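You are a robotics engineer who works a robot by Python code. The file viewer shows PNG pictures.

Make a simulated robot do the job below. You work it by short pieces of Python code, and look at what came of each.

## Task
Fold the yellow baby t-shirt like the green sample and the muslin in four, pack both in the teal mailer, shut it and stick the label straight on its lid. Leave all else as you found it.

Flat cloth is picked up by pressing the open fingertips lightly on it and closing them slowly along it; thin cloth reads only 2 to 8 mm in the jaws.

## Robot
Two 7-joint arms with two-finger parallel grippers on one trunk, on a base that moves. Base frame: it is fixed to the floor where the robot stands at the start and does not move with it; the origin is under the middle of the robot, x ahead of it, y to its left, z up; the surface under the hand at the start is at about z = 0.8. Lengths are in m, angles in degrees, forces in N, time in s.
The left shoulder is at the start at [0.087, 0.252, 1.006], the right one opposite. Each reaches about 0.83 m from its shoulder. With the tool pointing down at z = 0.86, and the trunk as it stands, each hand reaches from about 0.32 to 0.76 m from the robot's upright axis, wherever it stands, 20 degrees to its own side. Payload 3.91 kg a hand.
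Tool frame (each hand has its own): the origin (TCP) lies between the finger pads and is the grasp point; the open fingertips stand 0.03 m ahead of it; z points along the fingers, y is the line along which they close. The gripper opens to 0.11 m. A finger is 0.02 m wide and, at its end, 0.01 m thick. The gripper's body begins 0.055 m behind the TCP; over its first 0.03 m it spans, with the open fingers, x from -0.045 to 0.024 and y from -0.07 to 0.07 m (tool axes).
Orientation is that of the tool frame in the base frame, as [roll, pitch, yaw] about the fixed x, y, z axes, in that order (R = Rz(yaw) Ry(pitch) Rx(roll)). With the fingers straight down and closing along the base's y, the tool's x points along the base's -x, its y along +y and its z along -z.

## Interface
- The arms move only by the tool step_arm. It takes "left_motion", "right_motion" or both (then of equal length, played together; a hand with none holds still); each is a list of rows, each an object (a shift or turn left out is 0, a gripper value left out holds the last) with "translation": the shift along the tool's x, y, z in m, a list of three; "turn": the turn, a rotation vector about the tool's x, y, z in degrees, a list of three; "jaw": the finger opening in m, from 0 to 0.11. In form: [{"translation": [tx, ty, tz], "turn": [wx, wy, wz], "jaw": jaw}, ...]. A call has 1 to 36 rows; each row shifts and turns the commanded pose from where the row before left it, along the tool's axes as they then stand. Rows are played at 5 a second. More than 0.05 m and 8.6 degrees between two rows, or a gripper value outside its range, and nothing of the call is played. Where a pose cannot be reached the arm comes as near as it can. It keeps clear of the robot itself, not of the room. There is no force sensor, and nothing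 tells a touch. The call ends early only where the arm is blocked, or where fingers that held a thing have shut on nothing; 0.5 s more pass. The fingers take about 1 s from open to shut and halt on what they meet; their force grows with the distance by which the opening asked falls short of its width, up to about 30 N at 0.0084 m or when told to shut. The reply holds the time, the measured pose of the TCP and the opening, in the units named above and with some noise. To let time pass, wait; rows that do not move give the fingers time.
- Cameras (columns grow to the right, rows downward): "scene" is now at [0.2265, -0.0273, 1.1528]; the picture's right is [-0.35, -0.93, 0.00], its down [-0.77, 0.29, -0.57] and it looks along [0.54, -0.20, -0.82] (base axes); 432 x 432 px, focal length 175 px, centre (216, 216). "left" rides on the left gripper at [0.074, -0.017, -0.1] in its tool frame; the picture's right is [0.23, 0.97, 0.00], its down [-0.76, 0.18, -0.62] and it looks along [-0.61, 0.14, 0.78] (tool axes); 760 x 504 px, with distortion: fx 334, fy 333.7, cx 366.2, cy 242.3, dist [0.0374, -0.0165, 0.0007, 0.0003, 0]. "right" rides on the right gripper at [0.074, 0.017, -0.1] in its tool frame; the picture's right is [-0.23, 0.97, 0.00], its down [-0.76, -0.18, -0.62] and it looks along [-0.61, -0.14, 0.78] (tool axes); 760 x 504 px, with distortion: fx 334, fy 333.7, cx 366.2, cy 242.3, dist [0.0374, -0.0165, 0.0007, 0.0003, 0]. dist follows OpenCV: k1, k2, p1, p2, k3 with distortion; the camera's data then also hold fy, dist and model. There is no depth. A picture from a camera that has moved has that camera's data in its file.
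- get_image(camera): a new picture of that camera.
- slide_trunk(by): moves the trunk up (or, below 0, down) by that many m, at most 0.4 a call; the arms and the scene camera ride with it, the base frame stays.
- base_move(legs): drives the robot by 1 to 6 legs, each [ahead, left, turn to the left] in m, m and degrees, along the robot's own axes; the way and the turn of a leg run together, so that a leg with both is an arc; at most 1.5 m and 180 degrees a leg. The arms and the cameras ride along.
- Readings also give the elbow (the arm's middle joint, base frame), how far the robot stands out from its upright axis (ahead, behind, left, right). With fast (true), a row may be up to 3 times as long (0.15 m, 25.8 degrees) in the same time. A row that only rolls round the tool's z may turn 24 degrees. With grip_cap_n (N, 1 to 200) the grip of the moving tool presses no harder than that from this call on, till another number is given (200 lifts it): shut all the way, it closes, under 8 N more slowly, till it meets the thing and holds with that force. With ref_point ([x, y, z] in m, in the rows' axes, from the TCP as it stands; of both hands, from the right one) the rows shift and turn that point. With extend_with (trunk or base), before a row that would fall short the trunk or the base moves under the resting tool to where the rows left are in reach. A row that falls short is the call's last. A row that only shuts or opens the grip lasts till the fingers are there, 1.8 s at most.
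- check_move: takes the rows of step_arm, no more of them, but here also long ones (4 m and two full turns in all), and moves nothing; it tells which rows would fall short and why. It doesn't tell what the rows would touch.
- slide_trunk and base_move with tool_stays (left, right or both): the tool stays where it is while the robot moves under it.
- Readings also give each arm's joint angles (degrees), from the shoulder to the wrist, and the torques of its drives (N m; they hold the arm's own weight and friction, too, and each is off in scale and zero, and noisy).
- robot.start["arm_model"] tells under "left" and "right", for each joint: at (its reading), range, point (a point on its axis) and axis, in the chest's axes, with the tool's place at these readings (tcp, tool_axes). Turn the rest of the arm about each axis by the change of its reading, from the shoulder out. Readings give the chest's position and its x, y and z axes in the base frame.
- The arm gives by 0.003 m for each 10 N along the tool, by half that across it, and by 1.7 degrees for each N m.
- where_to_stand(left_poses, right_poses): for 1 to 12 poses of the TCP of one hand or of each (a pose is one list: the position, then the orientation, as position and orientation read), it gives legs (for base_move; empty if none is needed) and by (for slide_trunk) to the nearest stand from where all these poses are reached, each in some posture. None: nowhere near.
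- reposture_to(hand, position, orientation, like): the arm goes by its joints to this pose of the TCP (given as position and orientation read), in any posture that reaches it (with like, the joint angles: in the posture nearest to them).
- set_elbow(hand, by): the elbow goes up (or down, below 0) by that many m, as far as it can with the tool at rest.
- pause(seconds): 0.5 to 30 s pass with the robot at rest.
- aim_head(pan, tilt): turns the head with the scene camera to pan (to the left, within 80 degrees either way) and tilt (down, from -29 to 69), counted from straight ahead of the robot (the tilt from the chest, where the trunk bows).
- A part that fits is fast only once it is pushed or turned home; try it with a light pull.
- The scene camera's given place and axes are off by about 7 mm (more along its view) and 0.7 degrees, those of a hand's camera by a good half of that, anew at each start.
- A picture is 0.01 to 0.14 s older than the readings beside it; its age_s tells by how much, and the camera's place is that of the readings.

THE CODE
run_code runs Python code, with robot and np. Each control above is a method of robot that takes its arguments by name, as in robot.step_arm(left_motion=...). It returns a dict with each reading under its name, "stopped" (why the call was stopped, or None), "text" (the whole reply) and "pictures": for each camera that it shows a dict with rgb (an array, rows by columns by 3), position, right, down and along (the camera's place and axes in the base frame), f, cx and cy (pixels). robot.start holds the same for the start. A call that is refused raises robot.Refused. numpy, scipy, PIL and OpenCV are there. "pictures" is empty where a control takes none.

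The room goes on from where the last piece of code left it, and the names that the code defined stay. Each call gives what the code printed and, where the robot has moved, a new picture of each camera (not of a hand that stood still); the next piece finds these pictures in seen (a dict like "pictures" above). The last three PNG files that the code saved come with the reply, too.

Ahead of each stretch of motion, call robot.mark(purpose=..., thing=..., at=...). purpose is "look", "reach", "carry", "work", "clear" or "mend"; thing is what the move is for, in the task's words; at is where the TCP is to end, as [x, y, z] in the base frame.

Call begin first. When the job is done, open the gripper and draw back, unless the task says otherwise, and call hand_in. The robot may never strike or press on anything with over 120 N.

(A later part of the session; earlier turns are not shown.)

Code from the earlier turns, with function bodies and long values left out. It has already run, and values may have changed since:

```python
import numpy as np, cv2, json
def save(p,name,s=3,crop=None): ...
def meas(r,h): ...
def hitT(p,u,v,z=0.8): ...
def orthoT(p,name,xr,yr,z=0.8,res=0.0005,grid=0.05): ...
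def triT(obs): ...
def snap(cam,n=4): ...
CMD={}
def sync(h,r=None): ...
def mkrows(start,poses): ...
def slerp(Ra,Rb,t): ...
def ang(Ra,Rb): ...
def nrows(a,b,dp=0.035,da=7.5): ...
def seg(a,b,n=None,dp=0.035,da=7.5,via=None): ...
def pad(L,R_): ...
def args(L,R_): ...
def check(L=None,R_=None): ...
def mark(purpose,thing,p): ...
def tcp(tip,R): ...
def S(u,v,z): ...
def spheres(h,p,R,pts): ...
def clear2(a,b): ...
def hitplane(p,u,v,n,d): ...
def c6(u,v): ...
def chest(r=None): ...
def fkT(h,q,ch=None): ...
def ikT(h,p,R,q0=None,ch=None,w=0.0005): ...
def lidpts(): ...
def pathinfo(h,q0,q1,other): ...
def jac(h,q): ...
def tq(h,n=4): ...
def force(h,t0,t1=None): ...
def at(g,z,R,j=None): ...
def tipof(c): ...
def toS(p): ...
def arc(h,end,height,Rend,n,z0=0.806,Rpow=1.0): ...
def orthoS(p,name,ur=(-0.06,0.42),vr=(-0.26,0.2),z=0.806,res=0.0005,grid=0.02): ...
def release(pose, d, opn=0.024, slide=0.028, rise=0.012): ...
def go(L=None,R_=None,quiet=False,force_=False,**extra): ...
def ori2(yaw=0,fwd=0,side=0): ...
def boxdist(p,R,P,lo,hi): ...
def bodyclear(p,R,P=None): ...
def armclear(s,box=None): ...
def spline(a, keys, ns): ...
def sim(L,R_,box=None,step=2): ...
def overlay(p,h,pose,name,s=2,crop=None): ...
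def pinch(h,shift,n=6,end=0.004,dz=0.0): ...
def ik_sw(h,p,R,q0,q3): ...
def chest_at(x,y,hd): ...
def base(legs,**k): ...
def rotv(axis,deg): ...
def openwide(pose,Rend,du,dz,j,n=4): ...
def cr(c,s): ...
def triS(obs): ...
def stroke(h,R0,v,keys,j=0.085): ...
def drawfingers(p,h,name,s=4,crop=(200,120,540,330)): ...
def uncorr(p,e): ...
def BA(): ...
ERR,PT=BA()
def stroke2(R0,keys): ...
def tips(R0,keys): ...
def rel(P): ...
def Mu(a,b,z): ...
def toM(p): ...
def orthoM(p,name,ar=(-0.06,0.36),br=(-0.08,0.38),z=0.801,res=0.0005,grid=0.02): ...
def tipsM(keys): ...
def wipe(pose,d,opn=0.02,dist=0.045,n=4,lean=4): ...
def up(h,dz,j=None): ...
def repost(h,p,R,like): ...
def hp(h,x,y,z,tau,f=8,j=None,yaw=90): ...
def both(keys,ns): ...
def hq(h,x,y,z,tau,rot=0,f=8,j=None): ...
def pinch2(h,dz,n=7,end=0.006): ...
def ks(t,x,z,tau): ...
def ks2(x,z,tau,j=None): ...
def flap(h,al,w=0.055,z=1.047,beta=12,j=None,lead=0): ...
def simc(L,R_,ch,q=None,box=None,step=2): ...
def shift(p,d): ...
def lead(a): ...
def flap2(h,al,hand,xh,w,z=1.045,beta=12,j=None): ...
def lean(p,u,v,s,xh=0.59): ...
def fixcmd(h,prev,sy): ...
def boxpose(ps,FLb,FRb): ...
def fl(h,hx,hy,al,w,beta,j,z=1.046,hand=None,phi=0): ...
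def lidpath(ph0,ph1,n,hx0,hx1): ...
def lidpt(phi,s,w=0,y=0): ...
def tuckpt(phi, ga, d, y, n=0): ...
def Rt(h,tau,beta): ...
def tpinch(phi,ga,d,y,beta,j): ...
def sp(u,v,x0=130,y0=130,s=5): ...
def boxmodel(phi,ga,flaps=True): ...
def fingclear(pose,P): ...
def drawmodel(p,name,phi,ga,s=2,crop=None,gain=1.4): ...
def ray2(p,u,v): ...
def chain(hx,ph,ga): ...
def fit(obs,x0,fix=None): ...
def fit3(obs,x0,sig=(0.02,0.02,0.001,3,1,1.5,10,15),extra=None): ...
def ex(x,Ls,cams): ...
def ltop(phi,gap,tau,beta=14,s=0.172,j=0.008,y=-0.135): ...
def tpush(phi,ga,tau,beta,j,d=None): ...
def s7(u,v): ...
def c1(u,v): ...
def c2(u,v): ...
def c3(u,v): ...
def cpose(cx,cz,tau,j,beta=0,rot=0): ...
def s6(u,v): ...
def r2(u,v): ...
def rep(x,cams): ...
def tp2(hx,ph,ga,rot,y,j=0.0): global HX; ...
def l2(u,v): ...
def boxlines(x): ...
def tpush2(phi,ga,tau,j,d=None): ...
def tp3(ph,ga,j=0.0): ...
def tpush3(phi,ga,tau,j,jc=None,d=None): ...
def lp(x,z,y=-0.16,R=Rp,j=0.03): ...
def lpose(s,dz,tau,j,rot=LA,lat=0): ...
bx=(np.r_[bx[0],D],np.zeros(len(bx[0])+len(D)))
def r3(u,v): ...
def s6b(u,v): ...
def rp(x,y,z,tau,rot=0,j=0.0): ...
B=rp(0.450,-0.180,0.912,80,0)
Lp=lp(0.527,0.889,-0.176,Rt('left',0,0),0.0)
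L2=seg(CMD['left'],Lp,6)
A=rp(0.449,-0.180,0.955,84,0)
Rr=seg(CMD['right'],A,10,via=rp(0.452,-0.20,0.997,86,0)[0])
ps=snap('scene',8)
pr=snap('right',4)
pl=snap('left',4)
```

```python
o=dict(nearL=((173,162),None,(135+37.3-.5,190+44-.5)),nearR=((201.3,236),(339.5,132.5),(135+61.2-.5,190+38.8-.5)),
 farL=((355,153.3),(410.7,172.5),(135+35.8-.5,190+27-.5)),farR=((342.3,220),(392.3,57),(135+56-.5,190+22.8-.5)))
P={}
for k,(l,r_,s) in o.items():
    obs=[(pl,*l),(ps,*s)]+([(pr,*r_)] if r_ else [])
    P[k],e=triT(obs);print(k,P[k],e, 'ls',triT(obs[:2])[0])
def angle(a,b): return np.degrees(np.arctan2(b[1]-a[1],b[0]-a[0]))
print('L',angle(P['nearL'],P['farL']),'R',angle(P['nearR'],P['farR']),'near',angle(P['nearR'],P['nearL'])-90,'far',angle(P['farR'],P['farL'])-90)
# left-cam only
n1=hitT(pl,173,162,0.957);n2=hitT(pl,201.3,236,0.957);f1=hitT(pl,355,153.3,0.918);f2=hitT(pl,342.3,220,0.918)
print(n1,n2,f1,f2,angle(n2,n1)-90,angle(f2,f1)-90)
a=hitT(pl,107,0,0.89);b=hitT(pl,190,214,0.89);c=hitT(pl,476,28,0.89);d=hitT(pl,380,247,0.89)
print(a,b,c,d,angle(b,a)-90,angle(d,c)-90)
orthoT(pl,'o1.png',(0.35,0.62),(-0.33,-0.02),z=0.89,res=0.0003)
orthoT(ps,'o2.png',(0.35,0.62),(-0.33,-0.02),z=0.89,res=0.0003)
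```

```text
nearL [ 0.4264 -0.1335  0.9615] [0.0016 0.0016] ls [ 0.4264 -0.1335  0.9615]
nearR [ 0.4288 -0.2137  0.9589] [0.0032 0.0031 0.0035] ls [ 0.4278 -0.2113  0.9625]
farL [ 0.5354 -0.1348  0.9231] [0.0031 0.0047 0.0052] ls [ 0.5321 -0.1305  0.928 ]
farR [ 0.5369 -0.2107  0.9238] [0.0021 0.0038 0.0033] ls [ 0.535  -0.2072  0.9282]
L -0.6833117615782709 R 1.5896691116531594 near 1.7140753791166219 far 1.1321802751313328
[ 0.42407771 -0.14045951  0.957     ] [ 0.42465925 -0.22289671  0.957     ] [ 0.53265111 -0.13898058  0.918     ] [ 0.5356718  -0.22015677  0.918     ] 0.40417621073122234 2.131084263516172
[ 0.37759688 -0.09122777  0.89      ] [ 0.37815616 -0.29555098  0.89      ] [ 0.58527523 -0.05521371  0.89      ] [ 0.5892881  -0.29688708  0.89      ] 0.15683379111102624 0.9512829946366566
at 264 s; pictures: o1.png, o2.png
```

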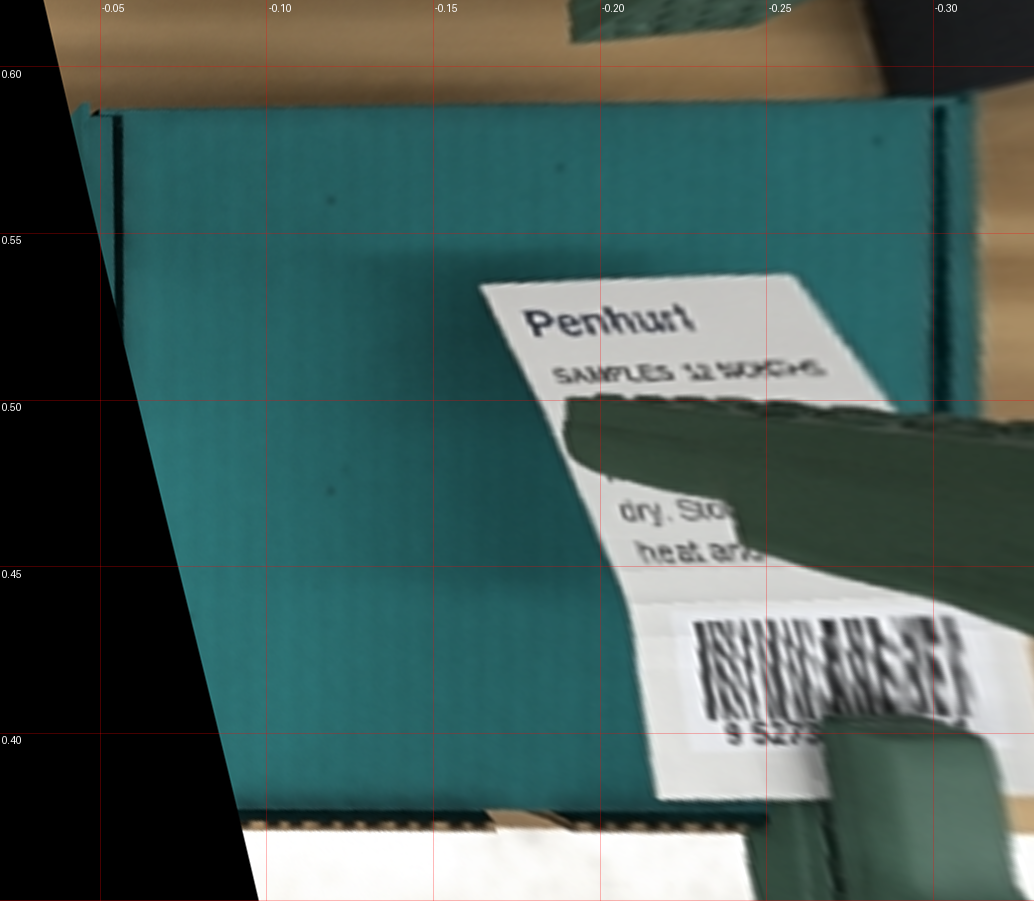

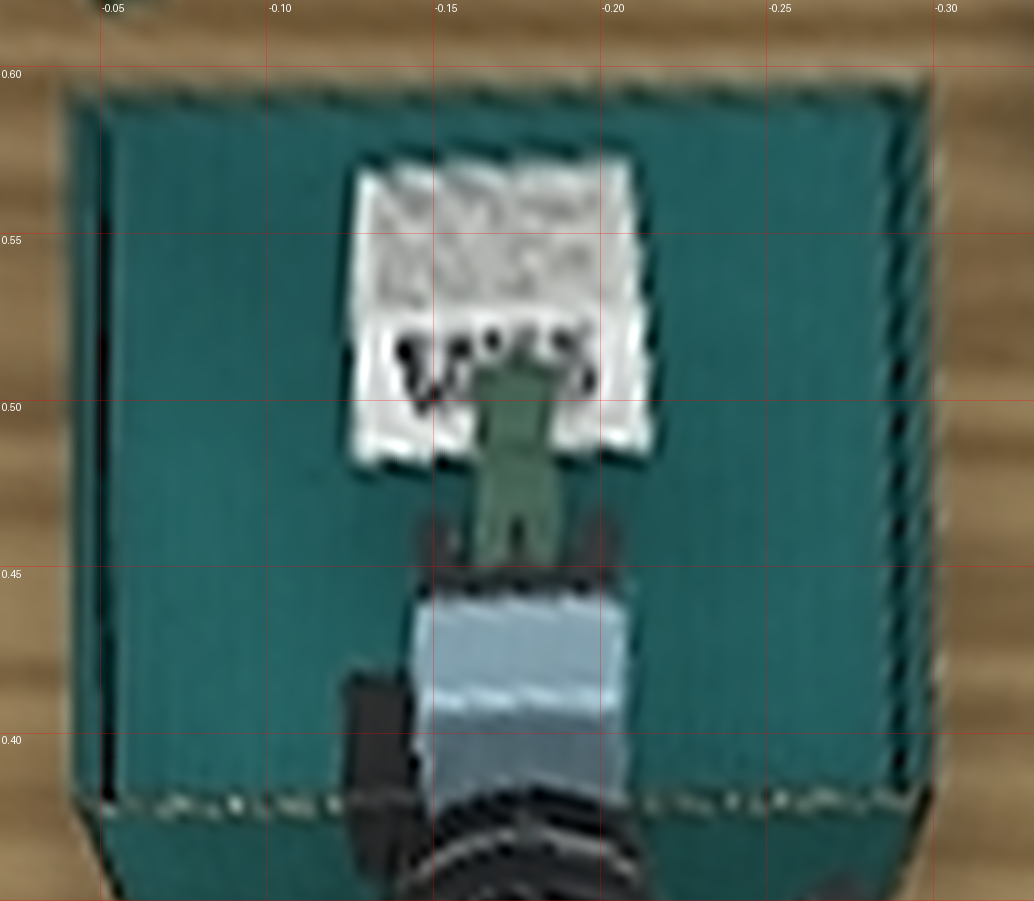

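```python
A1=rp(0.450,-0.178,0.932,84,-0.8)
A2=rp(0.449,-0.178,0.912,83,-0.8)
Rr=seg(CMD['right'],A1,3)+seg(A1,A2,4)
RV=Rt('left',0,0)
Lh=lp(0.521,0.915,-0.176,RV,0.0)
L=seg(CMD['left'],Lh,7,via=lp(0.525,0.99,-0.165,RV)[0])
sim(L,Rr,box=bx,step=2);print(fingclear(A2,bx[0]))
mark('carry','label',A2[0])
r=go(L,Rr,quiet=True)
T0={h:np.array(r[h+'_joint torques']) for h in ('left','right')}
ps=snap('scene',8);pr=snap('right',4);pl=snap('left',4)
save(ps,'s.png',10,(135,190,240,290))
save(pr,'r.png',2)
save(pl,'l.png',2)
```

```text
0  | l [ 92  39 -80  85  90 -80 -31] e0.000 body 0.184 arm 0.200(13) | r [ 53   7 -88  96 -42 -73  -2] e0.000 body 0.023 arm 0.062(13) | LR 0.098 (0, 0)
2  | l [ 93  31 -83  80  87 -81 -27] e0.000 body 0.170 arm 0.185(13) | r [ 52   6 -89  93 -44 -72   0] e0.000 body 0.020 arm 0.055(13) | LR 0.075 (0, 0)
4  | l [ 93  25 -87  75  84 -83 -25] e0.000 body 0.145 arm 0.167(13) | r [ 52   6 -89  92 -44 -72   1] e0.000 body 0.020 arm 0.051(13) | LR 0.058 (0, 0)
6  | l [ 91  19 -90  69  81 -83 -25] e0.000 body 0.109 arm 0.137(13) | r [ 51   6 -89  90 -44 -71   2] e0.000 body 0.020 arm 0.049(13) | LR 0.047 (0, 0)
0.0101
left err mm [ 0.1 -0.5 -0.6] deg 0.2 jaw 0.0
right err mm [-1.  -0.6  0.1] deg 0.2 jaw 0.0002
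at 266 s; pictures: scene, right, left, s.png, r.png, l.png
```

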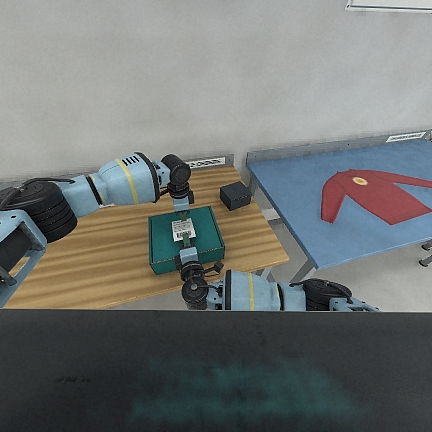

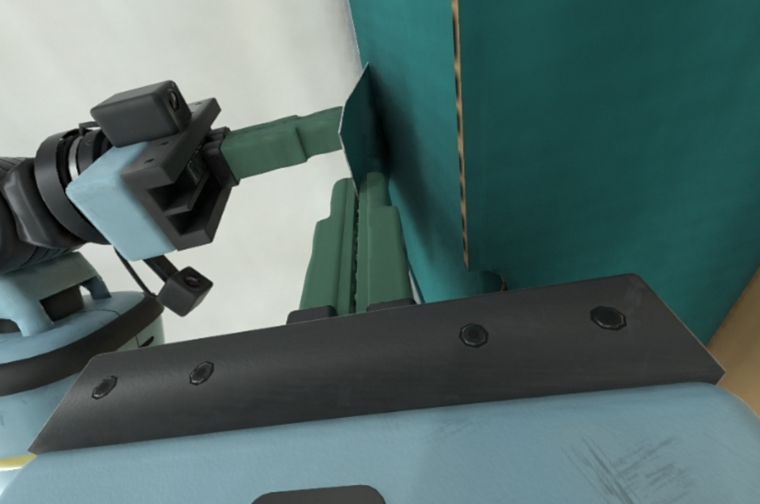

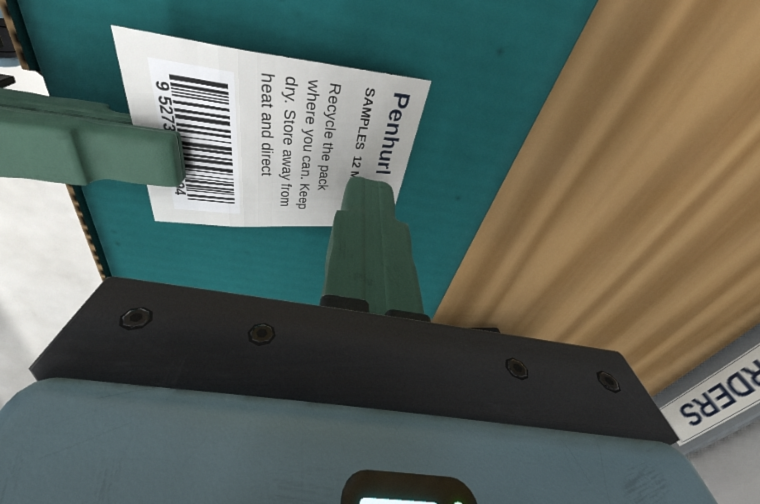

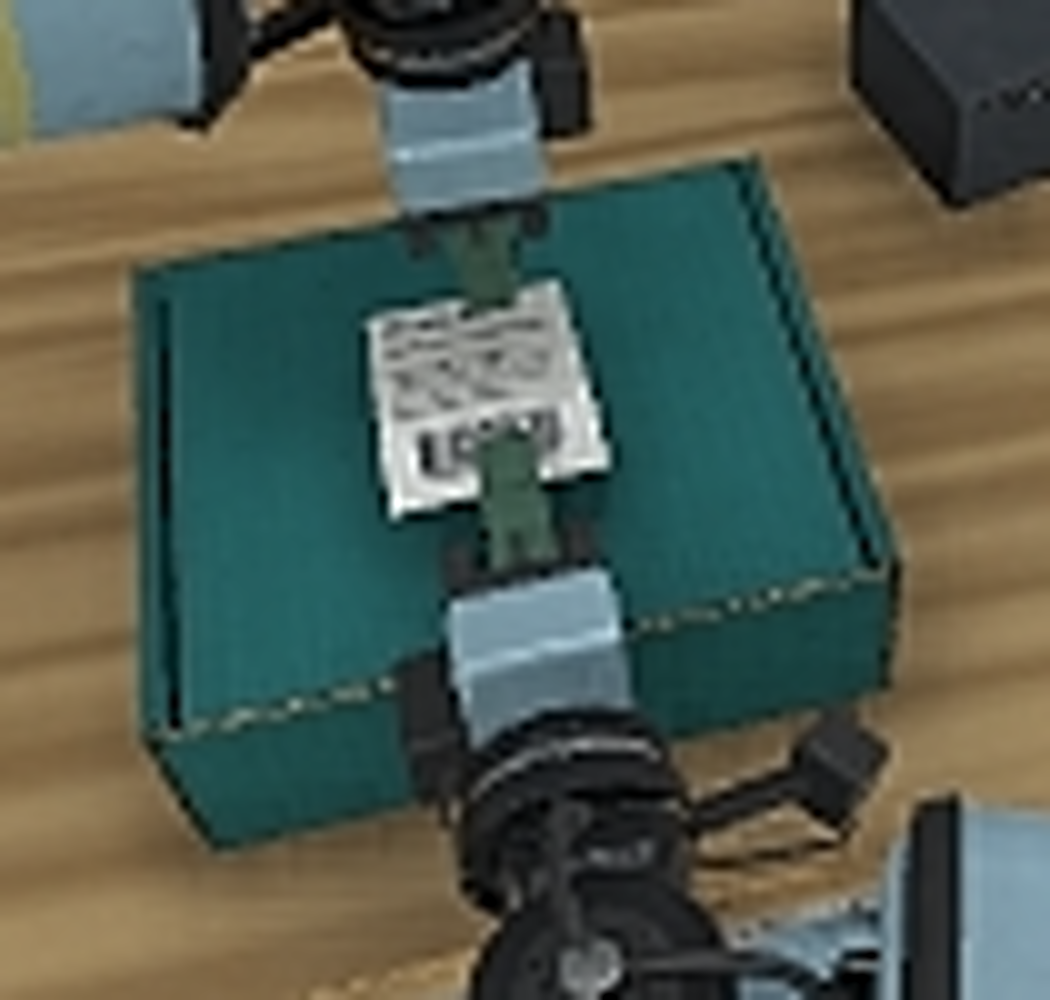

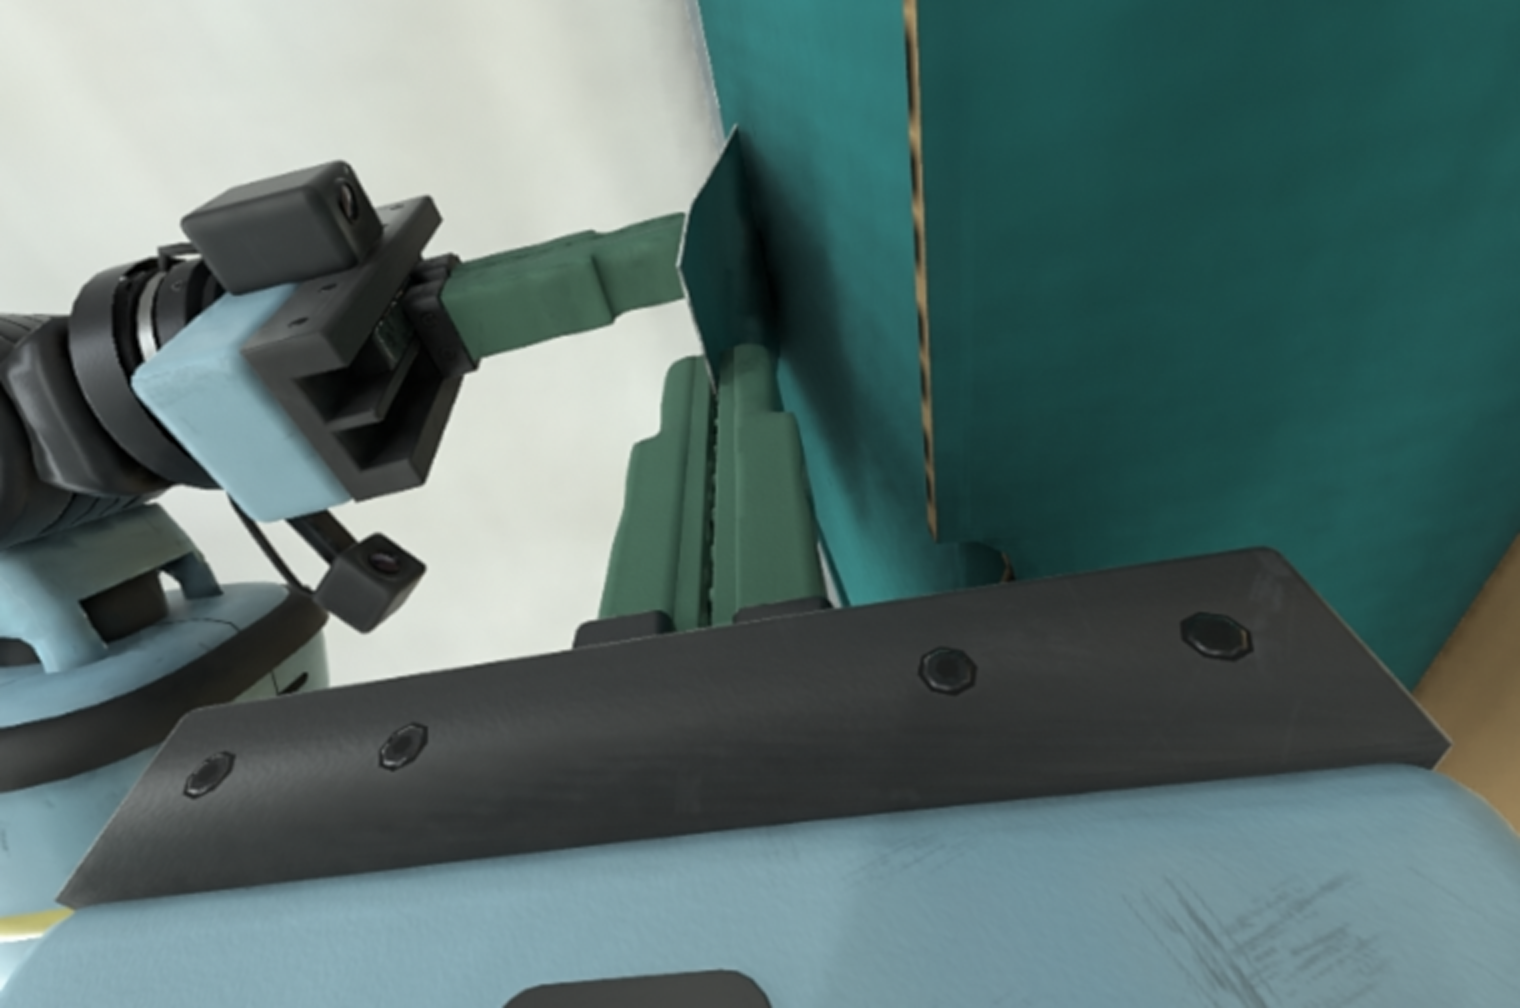

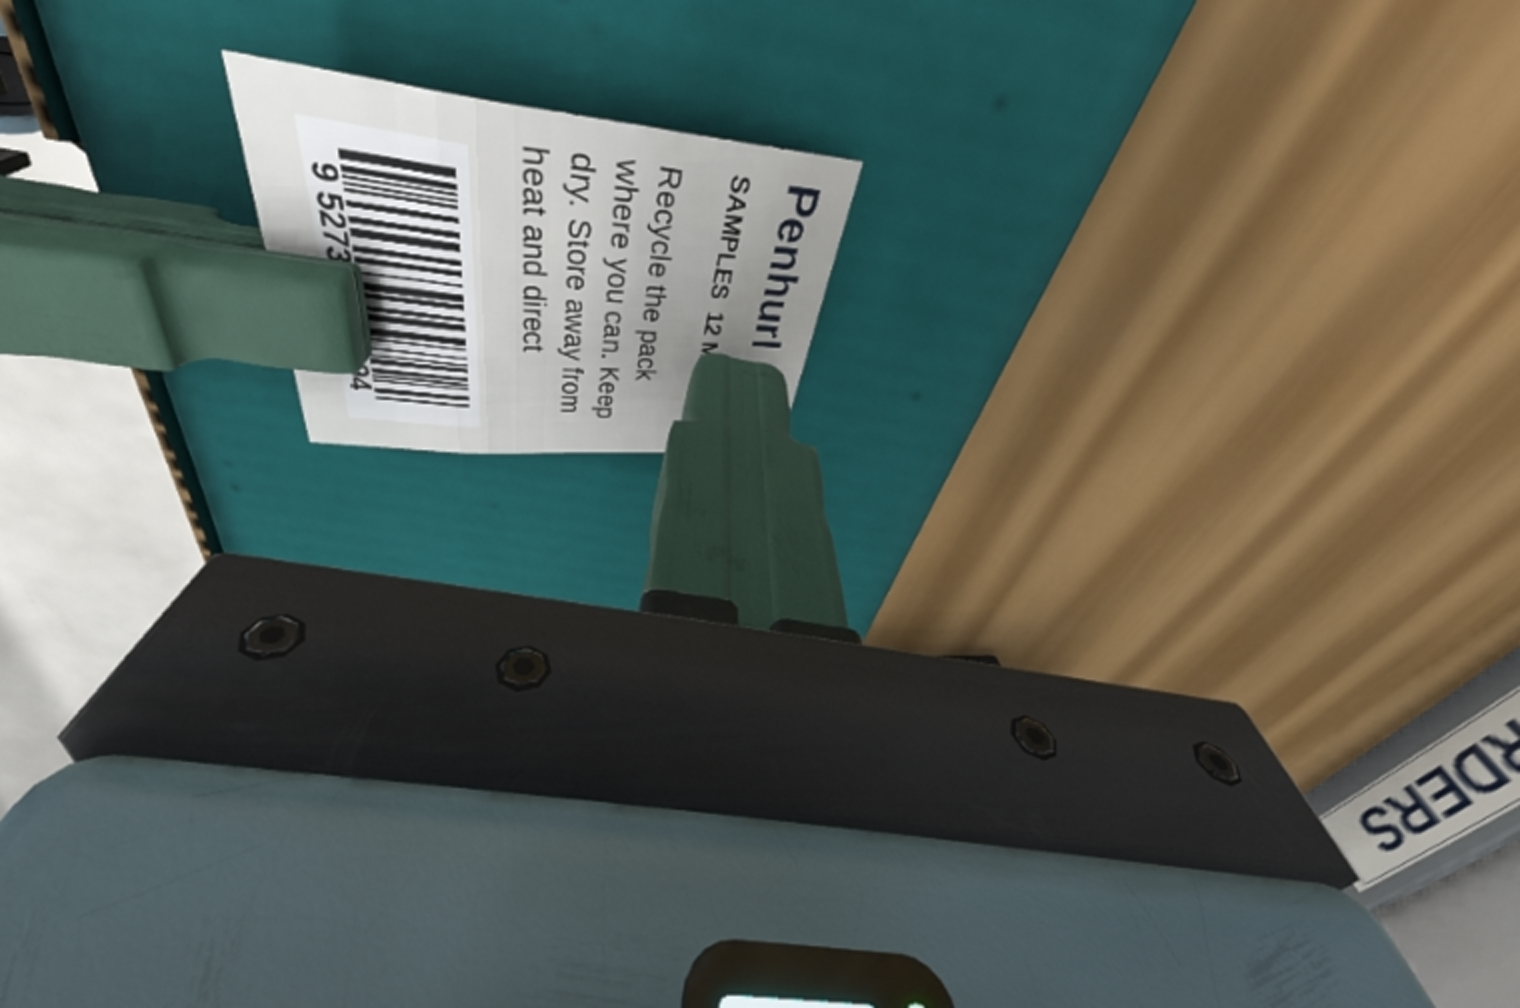

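```python
f1=hitT(pl,430.7,80.3,0.891);f2=hitT(pl,396,203,0.891)
c=hitT(pl,597.5,0,0.89);d=hitT(pl,433,318,0.89)
print(f1,f2,angle(f2,f1)-90,'lid back',c,d,angle(d,c)-90)
n1=hitT(pl,110.7,24.7,0.915);n2=hitT(pl,154.7,220.5,0.915);print(n1,n2,angle(n2,n1)-90,np.linalg.norm(n1-n2))
a=hitT(pl,18,0,0.89);b=hitT(pl,110,276,0.89);print(a,b,angle(b,a)-90)
orthoT(pl,'o1.png',(0.35,0.62),(-0.30,-0.08),z=0.891,res=0.00025)
```

```text
[ 0.53789474 -0.129558    0.891     ] [ 0.54035325 -0.19015271  0.891     ] 2.3233897423718446 lid back [ 0.58806066 -0.09140807  0.89      ] [ 0.5928132  -0.27803661  0.89      ] 1.4587366200065617
[ 0.42860006 -0.13216285  0.915     ] [ 0.42920694 -0.20933707  0.915     ] 0.4505524866205377 0.07717660959160873
[ 0.38255369 -0.13736043  0.89      ] [ 0.38080499 -0.28185469  0.89      ] -0.6933683355730267
at 266 s; pictures: o1.png
```

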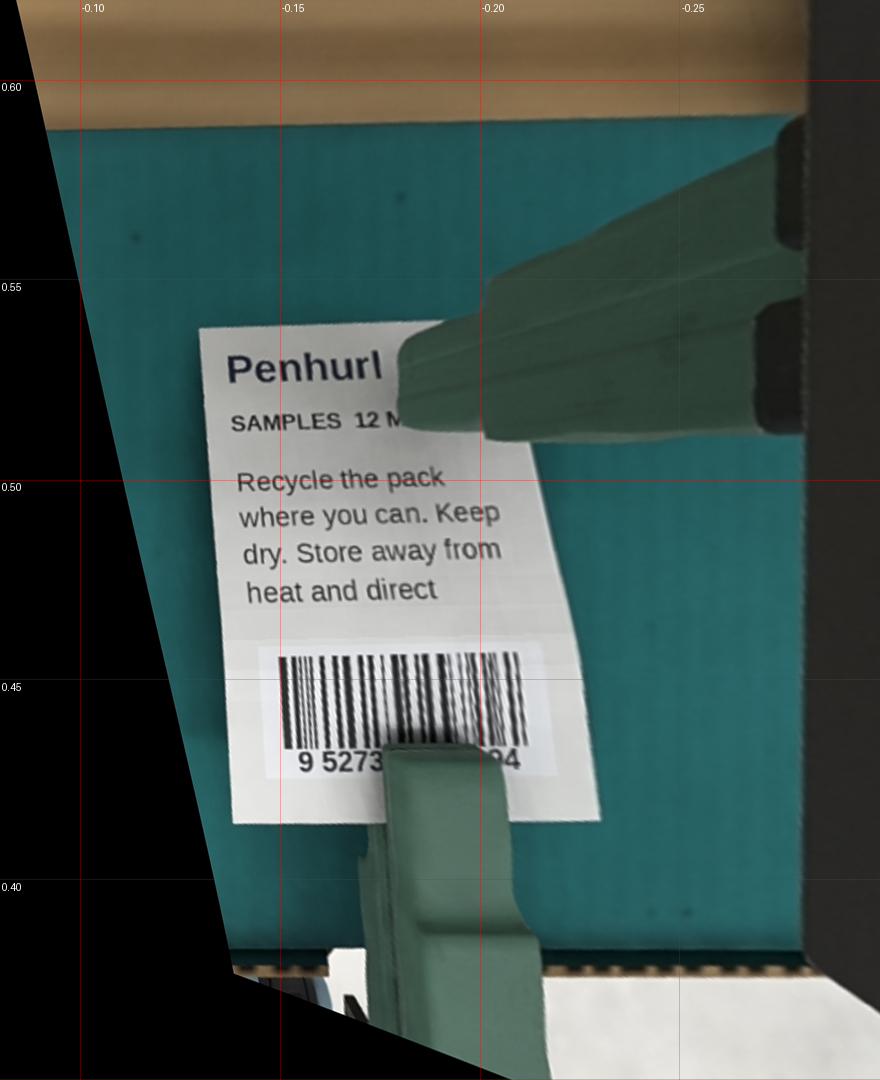

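```python
Lp=lp(0.523,0.8885,-0.170,RV,0.0)
Lm=lp(0.523,0.899,-0.170,RV,0.0)
L=seg(CMD['left'],Lm,2)+seg(Lm,Lp,3)+[Lp]
A3=rp(0.450,-0.178,0.909,83,-0.8)
Rr=seg(CMD['right'],A3,4)+[A3]*2
mark('work','label',Lp[0])
r=go(L,Rr,quiet=True)
print(force('left',T0['left']),force('right',T0['right']))
pr=snap('right',4);pl=snap('left',4)
save(pr,'r.png',4,(260,0,520,320))
save(pl,'l.png',2)
```

```text
left err mm [0.  0.1 5.3] deg 0.2 jaw 0.0
right err mm [-0.7 -1.3 -0.1] deg 0.5 jaw 0.0002
10.4 -0.9
at 267 s; pictures: scene, right, left, r.png, l.png
```

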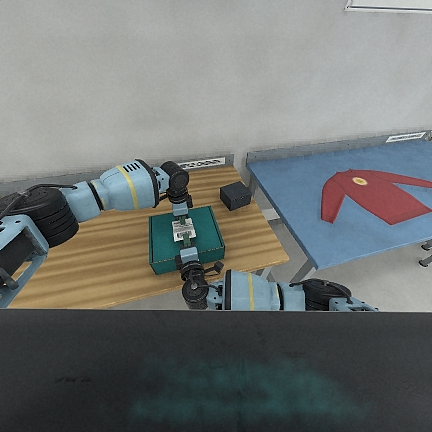

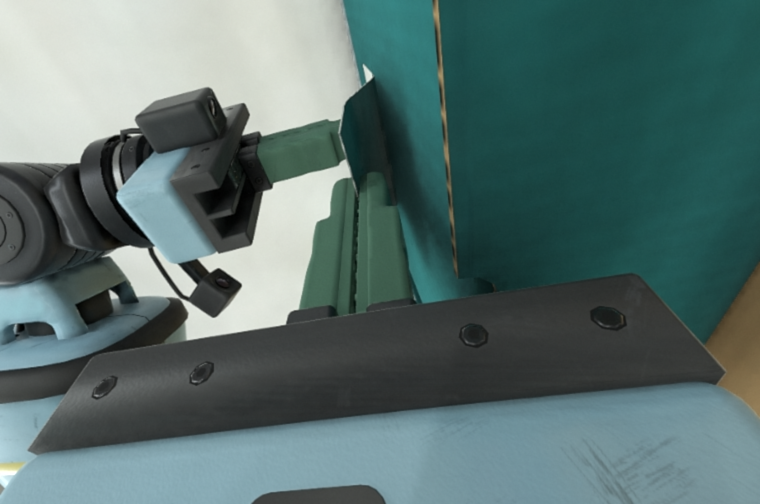

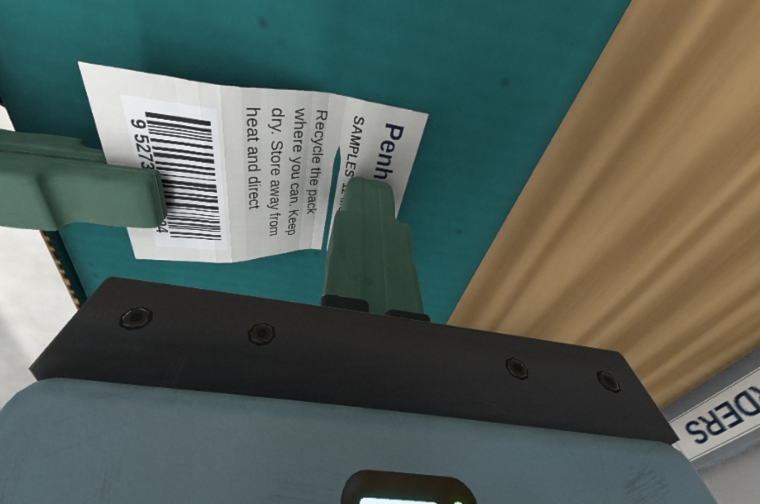

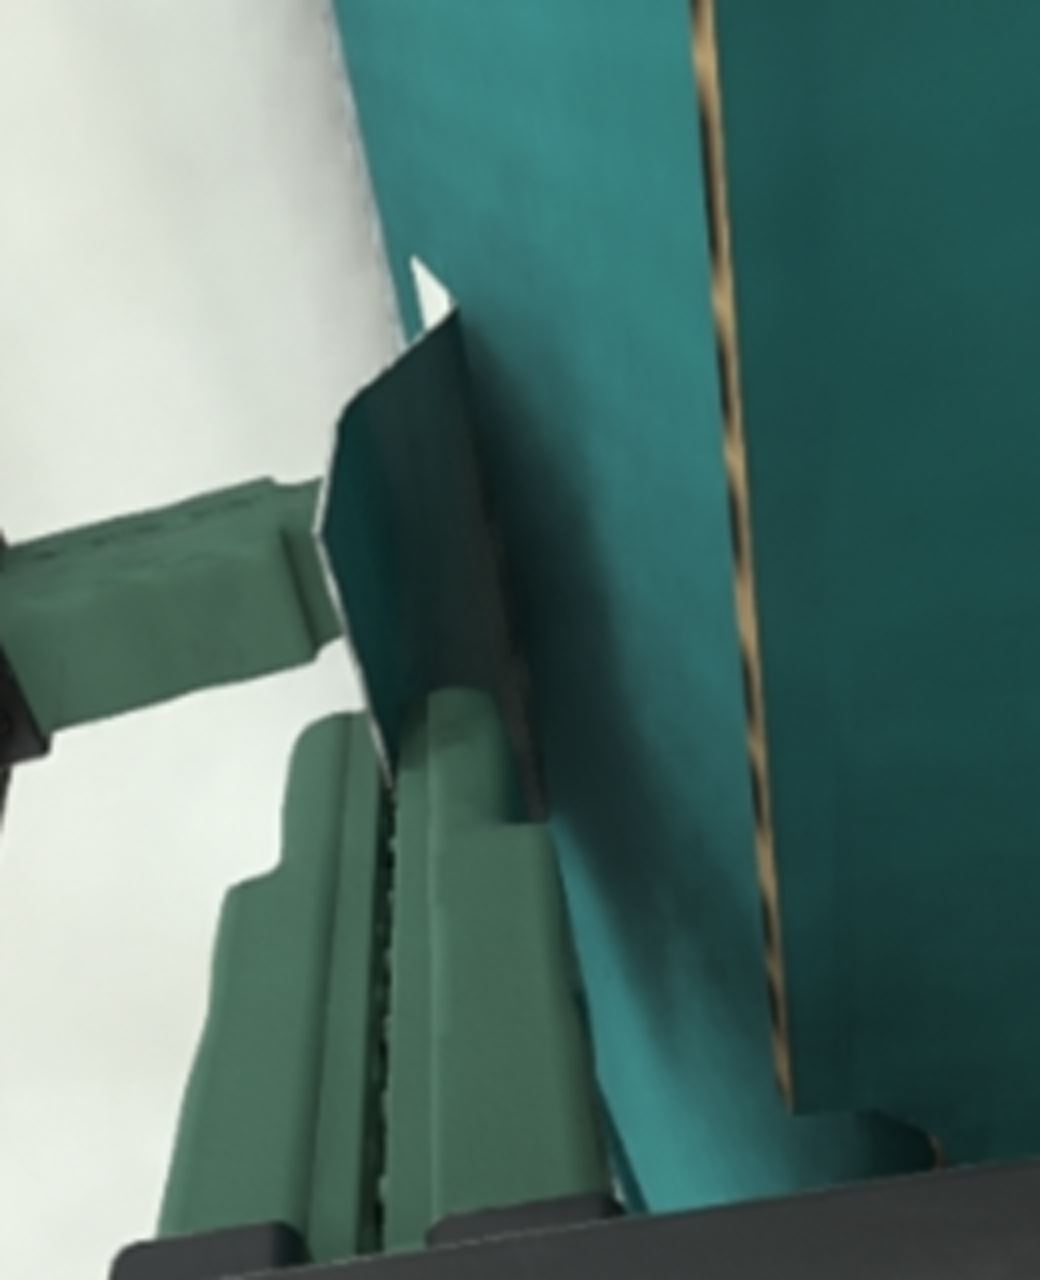

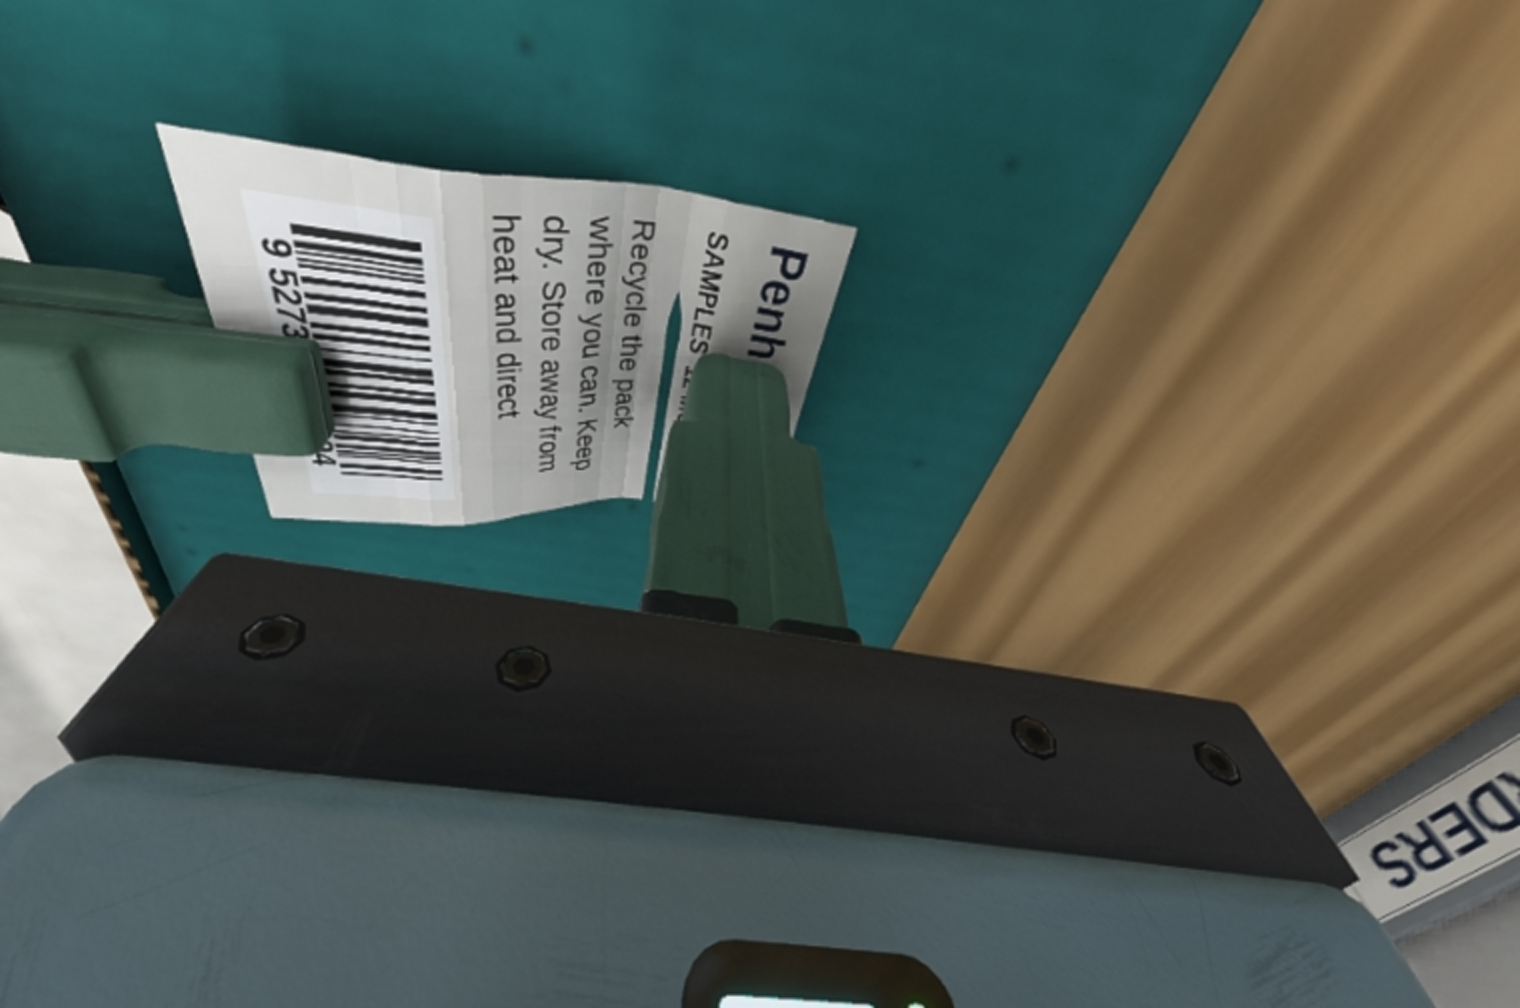

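```python
A4=rp(0.449,-0.178,0.912,83,-0.8,0.012)
A5=rp(0.405,-0.178,0.915,83,-0.8,0.012)
Rr=[A4,A4]+seg(A4,A5,4)
mark('clear','label',A5[0])
r=go(None,Rr,quiet=True)
print(force('left',T0['left']),force('right',T0['right']),meas(r,'left')[0]-CMD['left'][0])
pr=snap('right',4);pl=snap('left',4)
save(pr,'r.png',4,(260,0,520,320))
save(pl,'l.png',2)
```

```text
right err mm [-1.1 -0.5  0.2] deg 0.4 jaw 0.0122
9.6 0.5 [ 0.00012096 -0.00011536  0.0051    ]
at 269 s; pictures: scene, right, r.png, l.png
```

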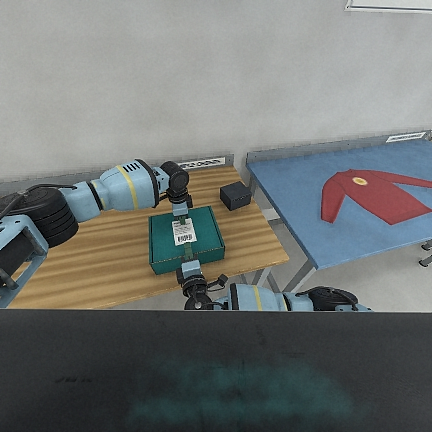

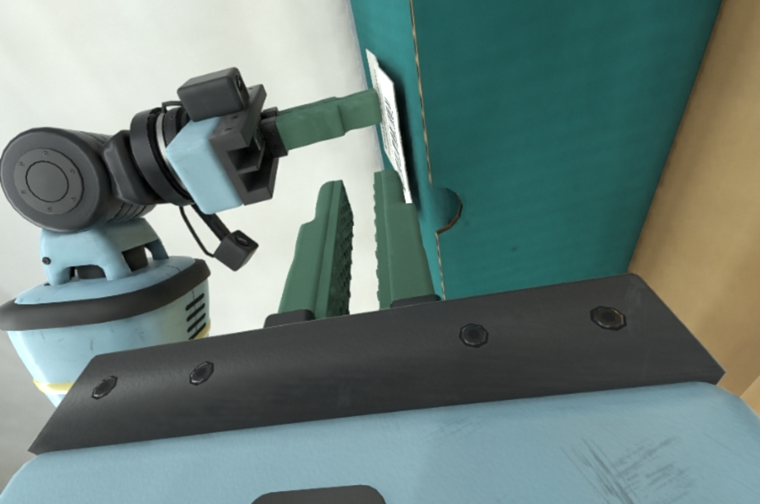

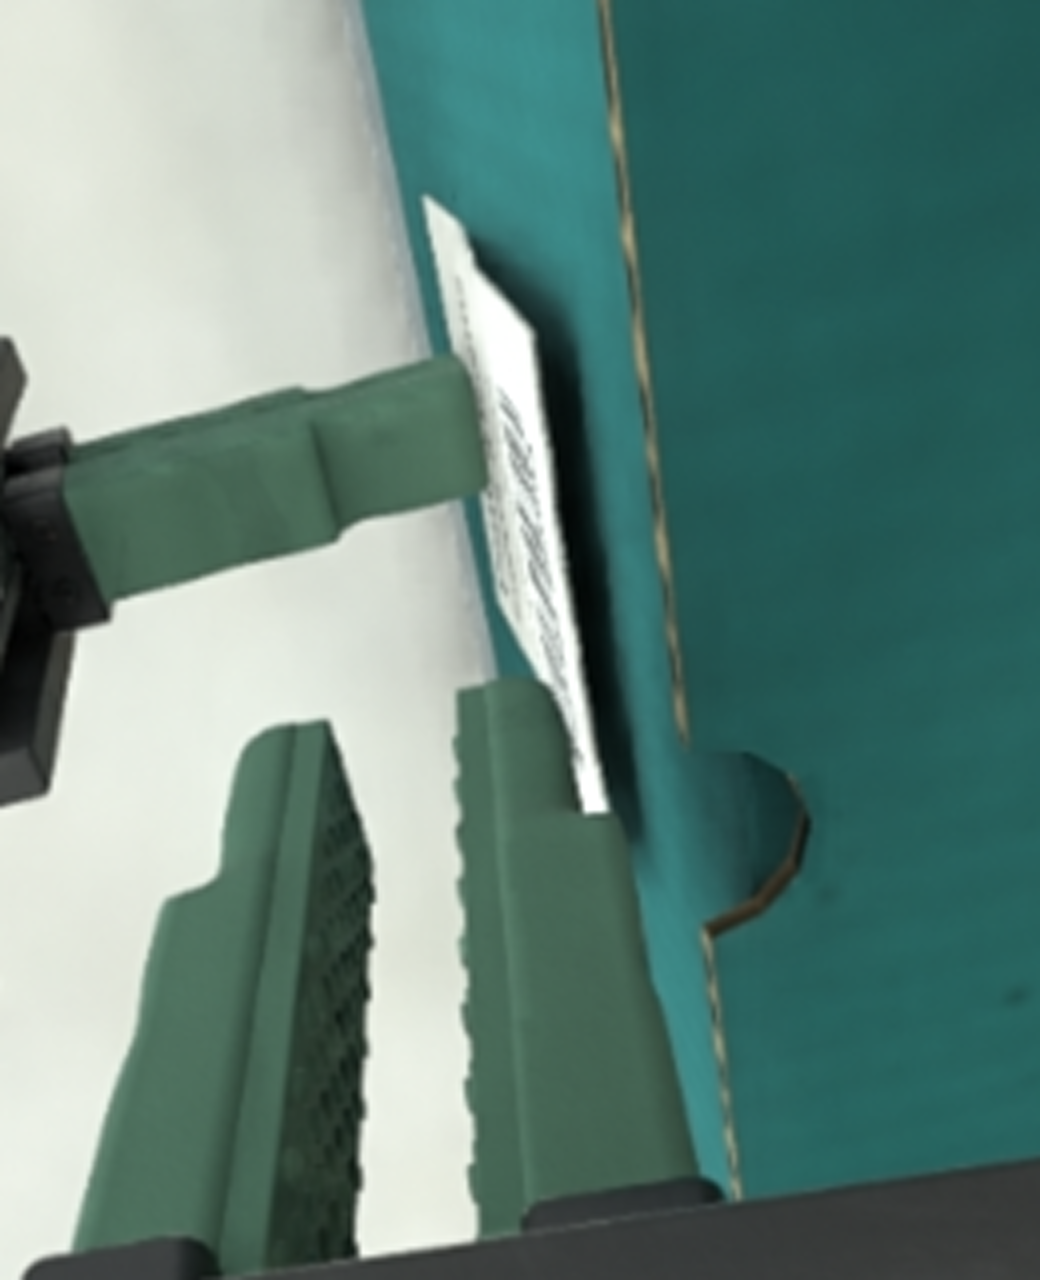

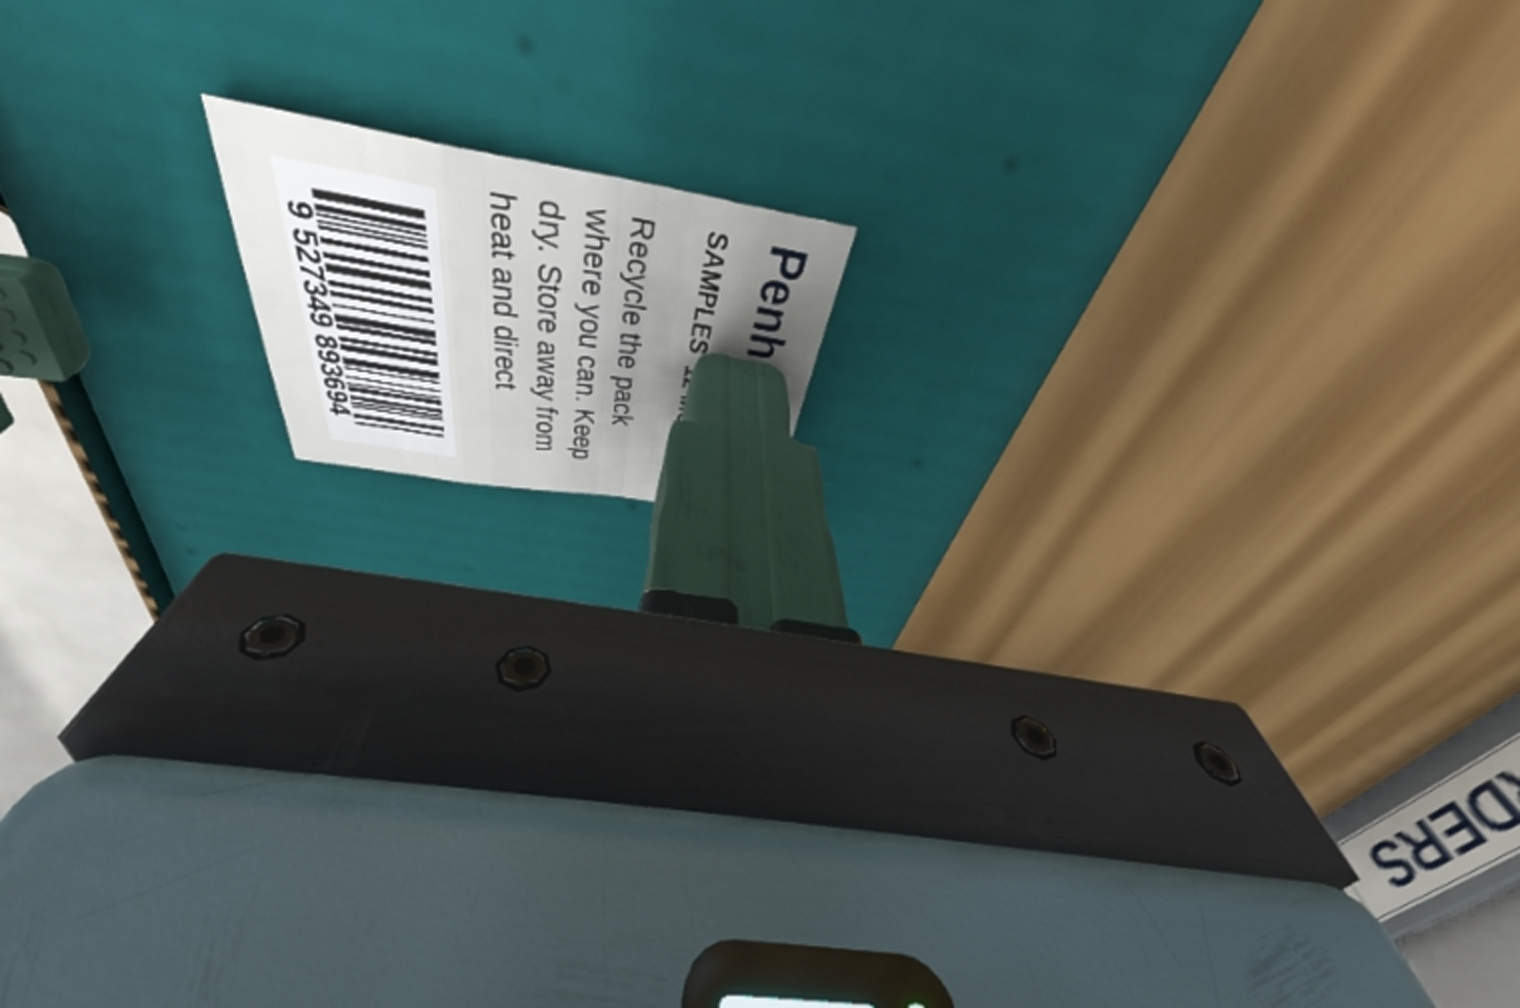

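```python
def dab(x0,y0,x,y,z=0.888,zu=0.904,j=0.0,hold=2):
    return [lp(x0-0.1*(x0-x)*0,zu-0.003,y0,RV,j),lp((x0+x)/2,zu+0.002,(y0+y)/2,RV,j),lp(x,zu-0.002,y,RV,j),lp(x,0.895,y,RV,j),lp(x,z+0.002,y,RV,j)]+[lp(x,z,y,RV,j)]*hold
L=dab(0.523,-0.170,0.484,-0.170)
A6=rp(0.365,-0.185,0.925,83,-0.8,0.012)
Rr=seg(CMD['right'],A6,4)+[A6]*3
sim(L,Rr,box=bx,step=3)
mark('work','label',L[-1][0])
r=go(L,Rr,quiet=True)
print(force('left',T0['left']))
pr=snap('right',4);pl=snap('left',4)
save(pr,'r1.png',5,(300,0,480,220))
L=dab(0.484,-0.170,0.446,-0.170)
sim(L,None,box=bx,step=3)
mark('work','label',L[-1][0])
r=go(L,None,quiet=True)
print(force('left',T0['left']))
pr=snap('right',4);pl=snap('left',4)
save(pr,'r.png',5,(300,0,480,220))
save(pl,'l.png',2)
```

```text
0  | l [ 89  20 -90  68  80 -82 -26] e0.000 body 0.095 arm 0.123(13) | r [ 49  10 -92 100 -47 -78  -1] e0.000 body 0.074 arm 0.103(13) | LR 0.078 (4, 0)
3  | l [ 88  23 -91  79  79 -82 -18] e0.000 body 0.090 arm 0.117(13) | r [ 47  12 -94 106 -49 -82  -3] e0.000 body 0.104 arm 0.134(13) | LR 0.062 (4, 0)
6  | l [ 88  23 -91  79  78 -81 -18] e0.000 body 0.083 arm 0.110(13) | r [ 47  12 -94 106 -49 -82  -3] e0.000 body 0.104 arm 0.134(13) | LR 0.057 (4, 0)
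left err mm [ 0.2 -0.   4.1] deg 0.2 jaw 0.0
right err mm [-0.5 -0.3  0.4] deg 0.3 jaw 0.0122
9.0
0  | l [ 88  23 -90  80  78 -83 -18] e0.000 body 0.096 arm 0.123(13) | LR 0.066 (4, 0)
3  | l [ 87  25 -91  89  77 -83 -11] e0.000 body 0.089 arm 0.117(13) | LR 0.037 (4, 0)
6  | l [ 87  25 -91  88  76 -82 -11] e0.000 body 0.082 arm 0.110(13) | LR 0.031 (4, 0)
left err mm [0.4 0.7 2.7] deg 0.3 jaw 0.0
9.2
at 273 s; pictures: scene, right, left, r1.png, r.png, l.png
```

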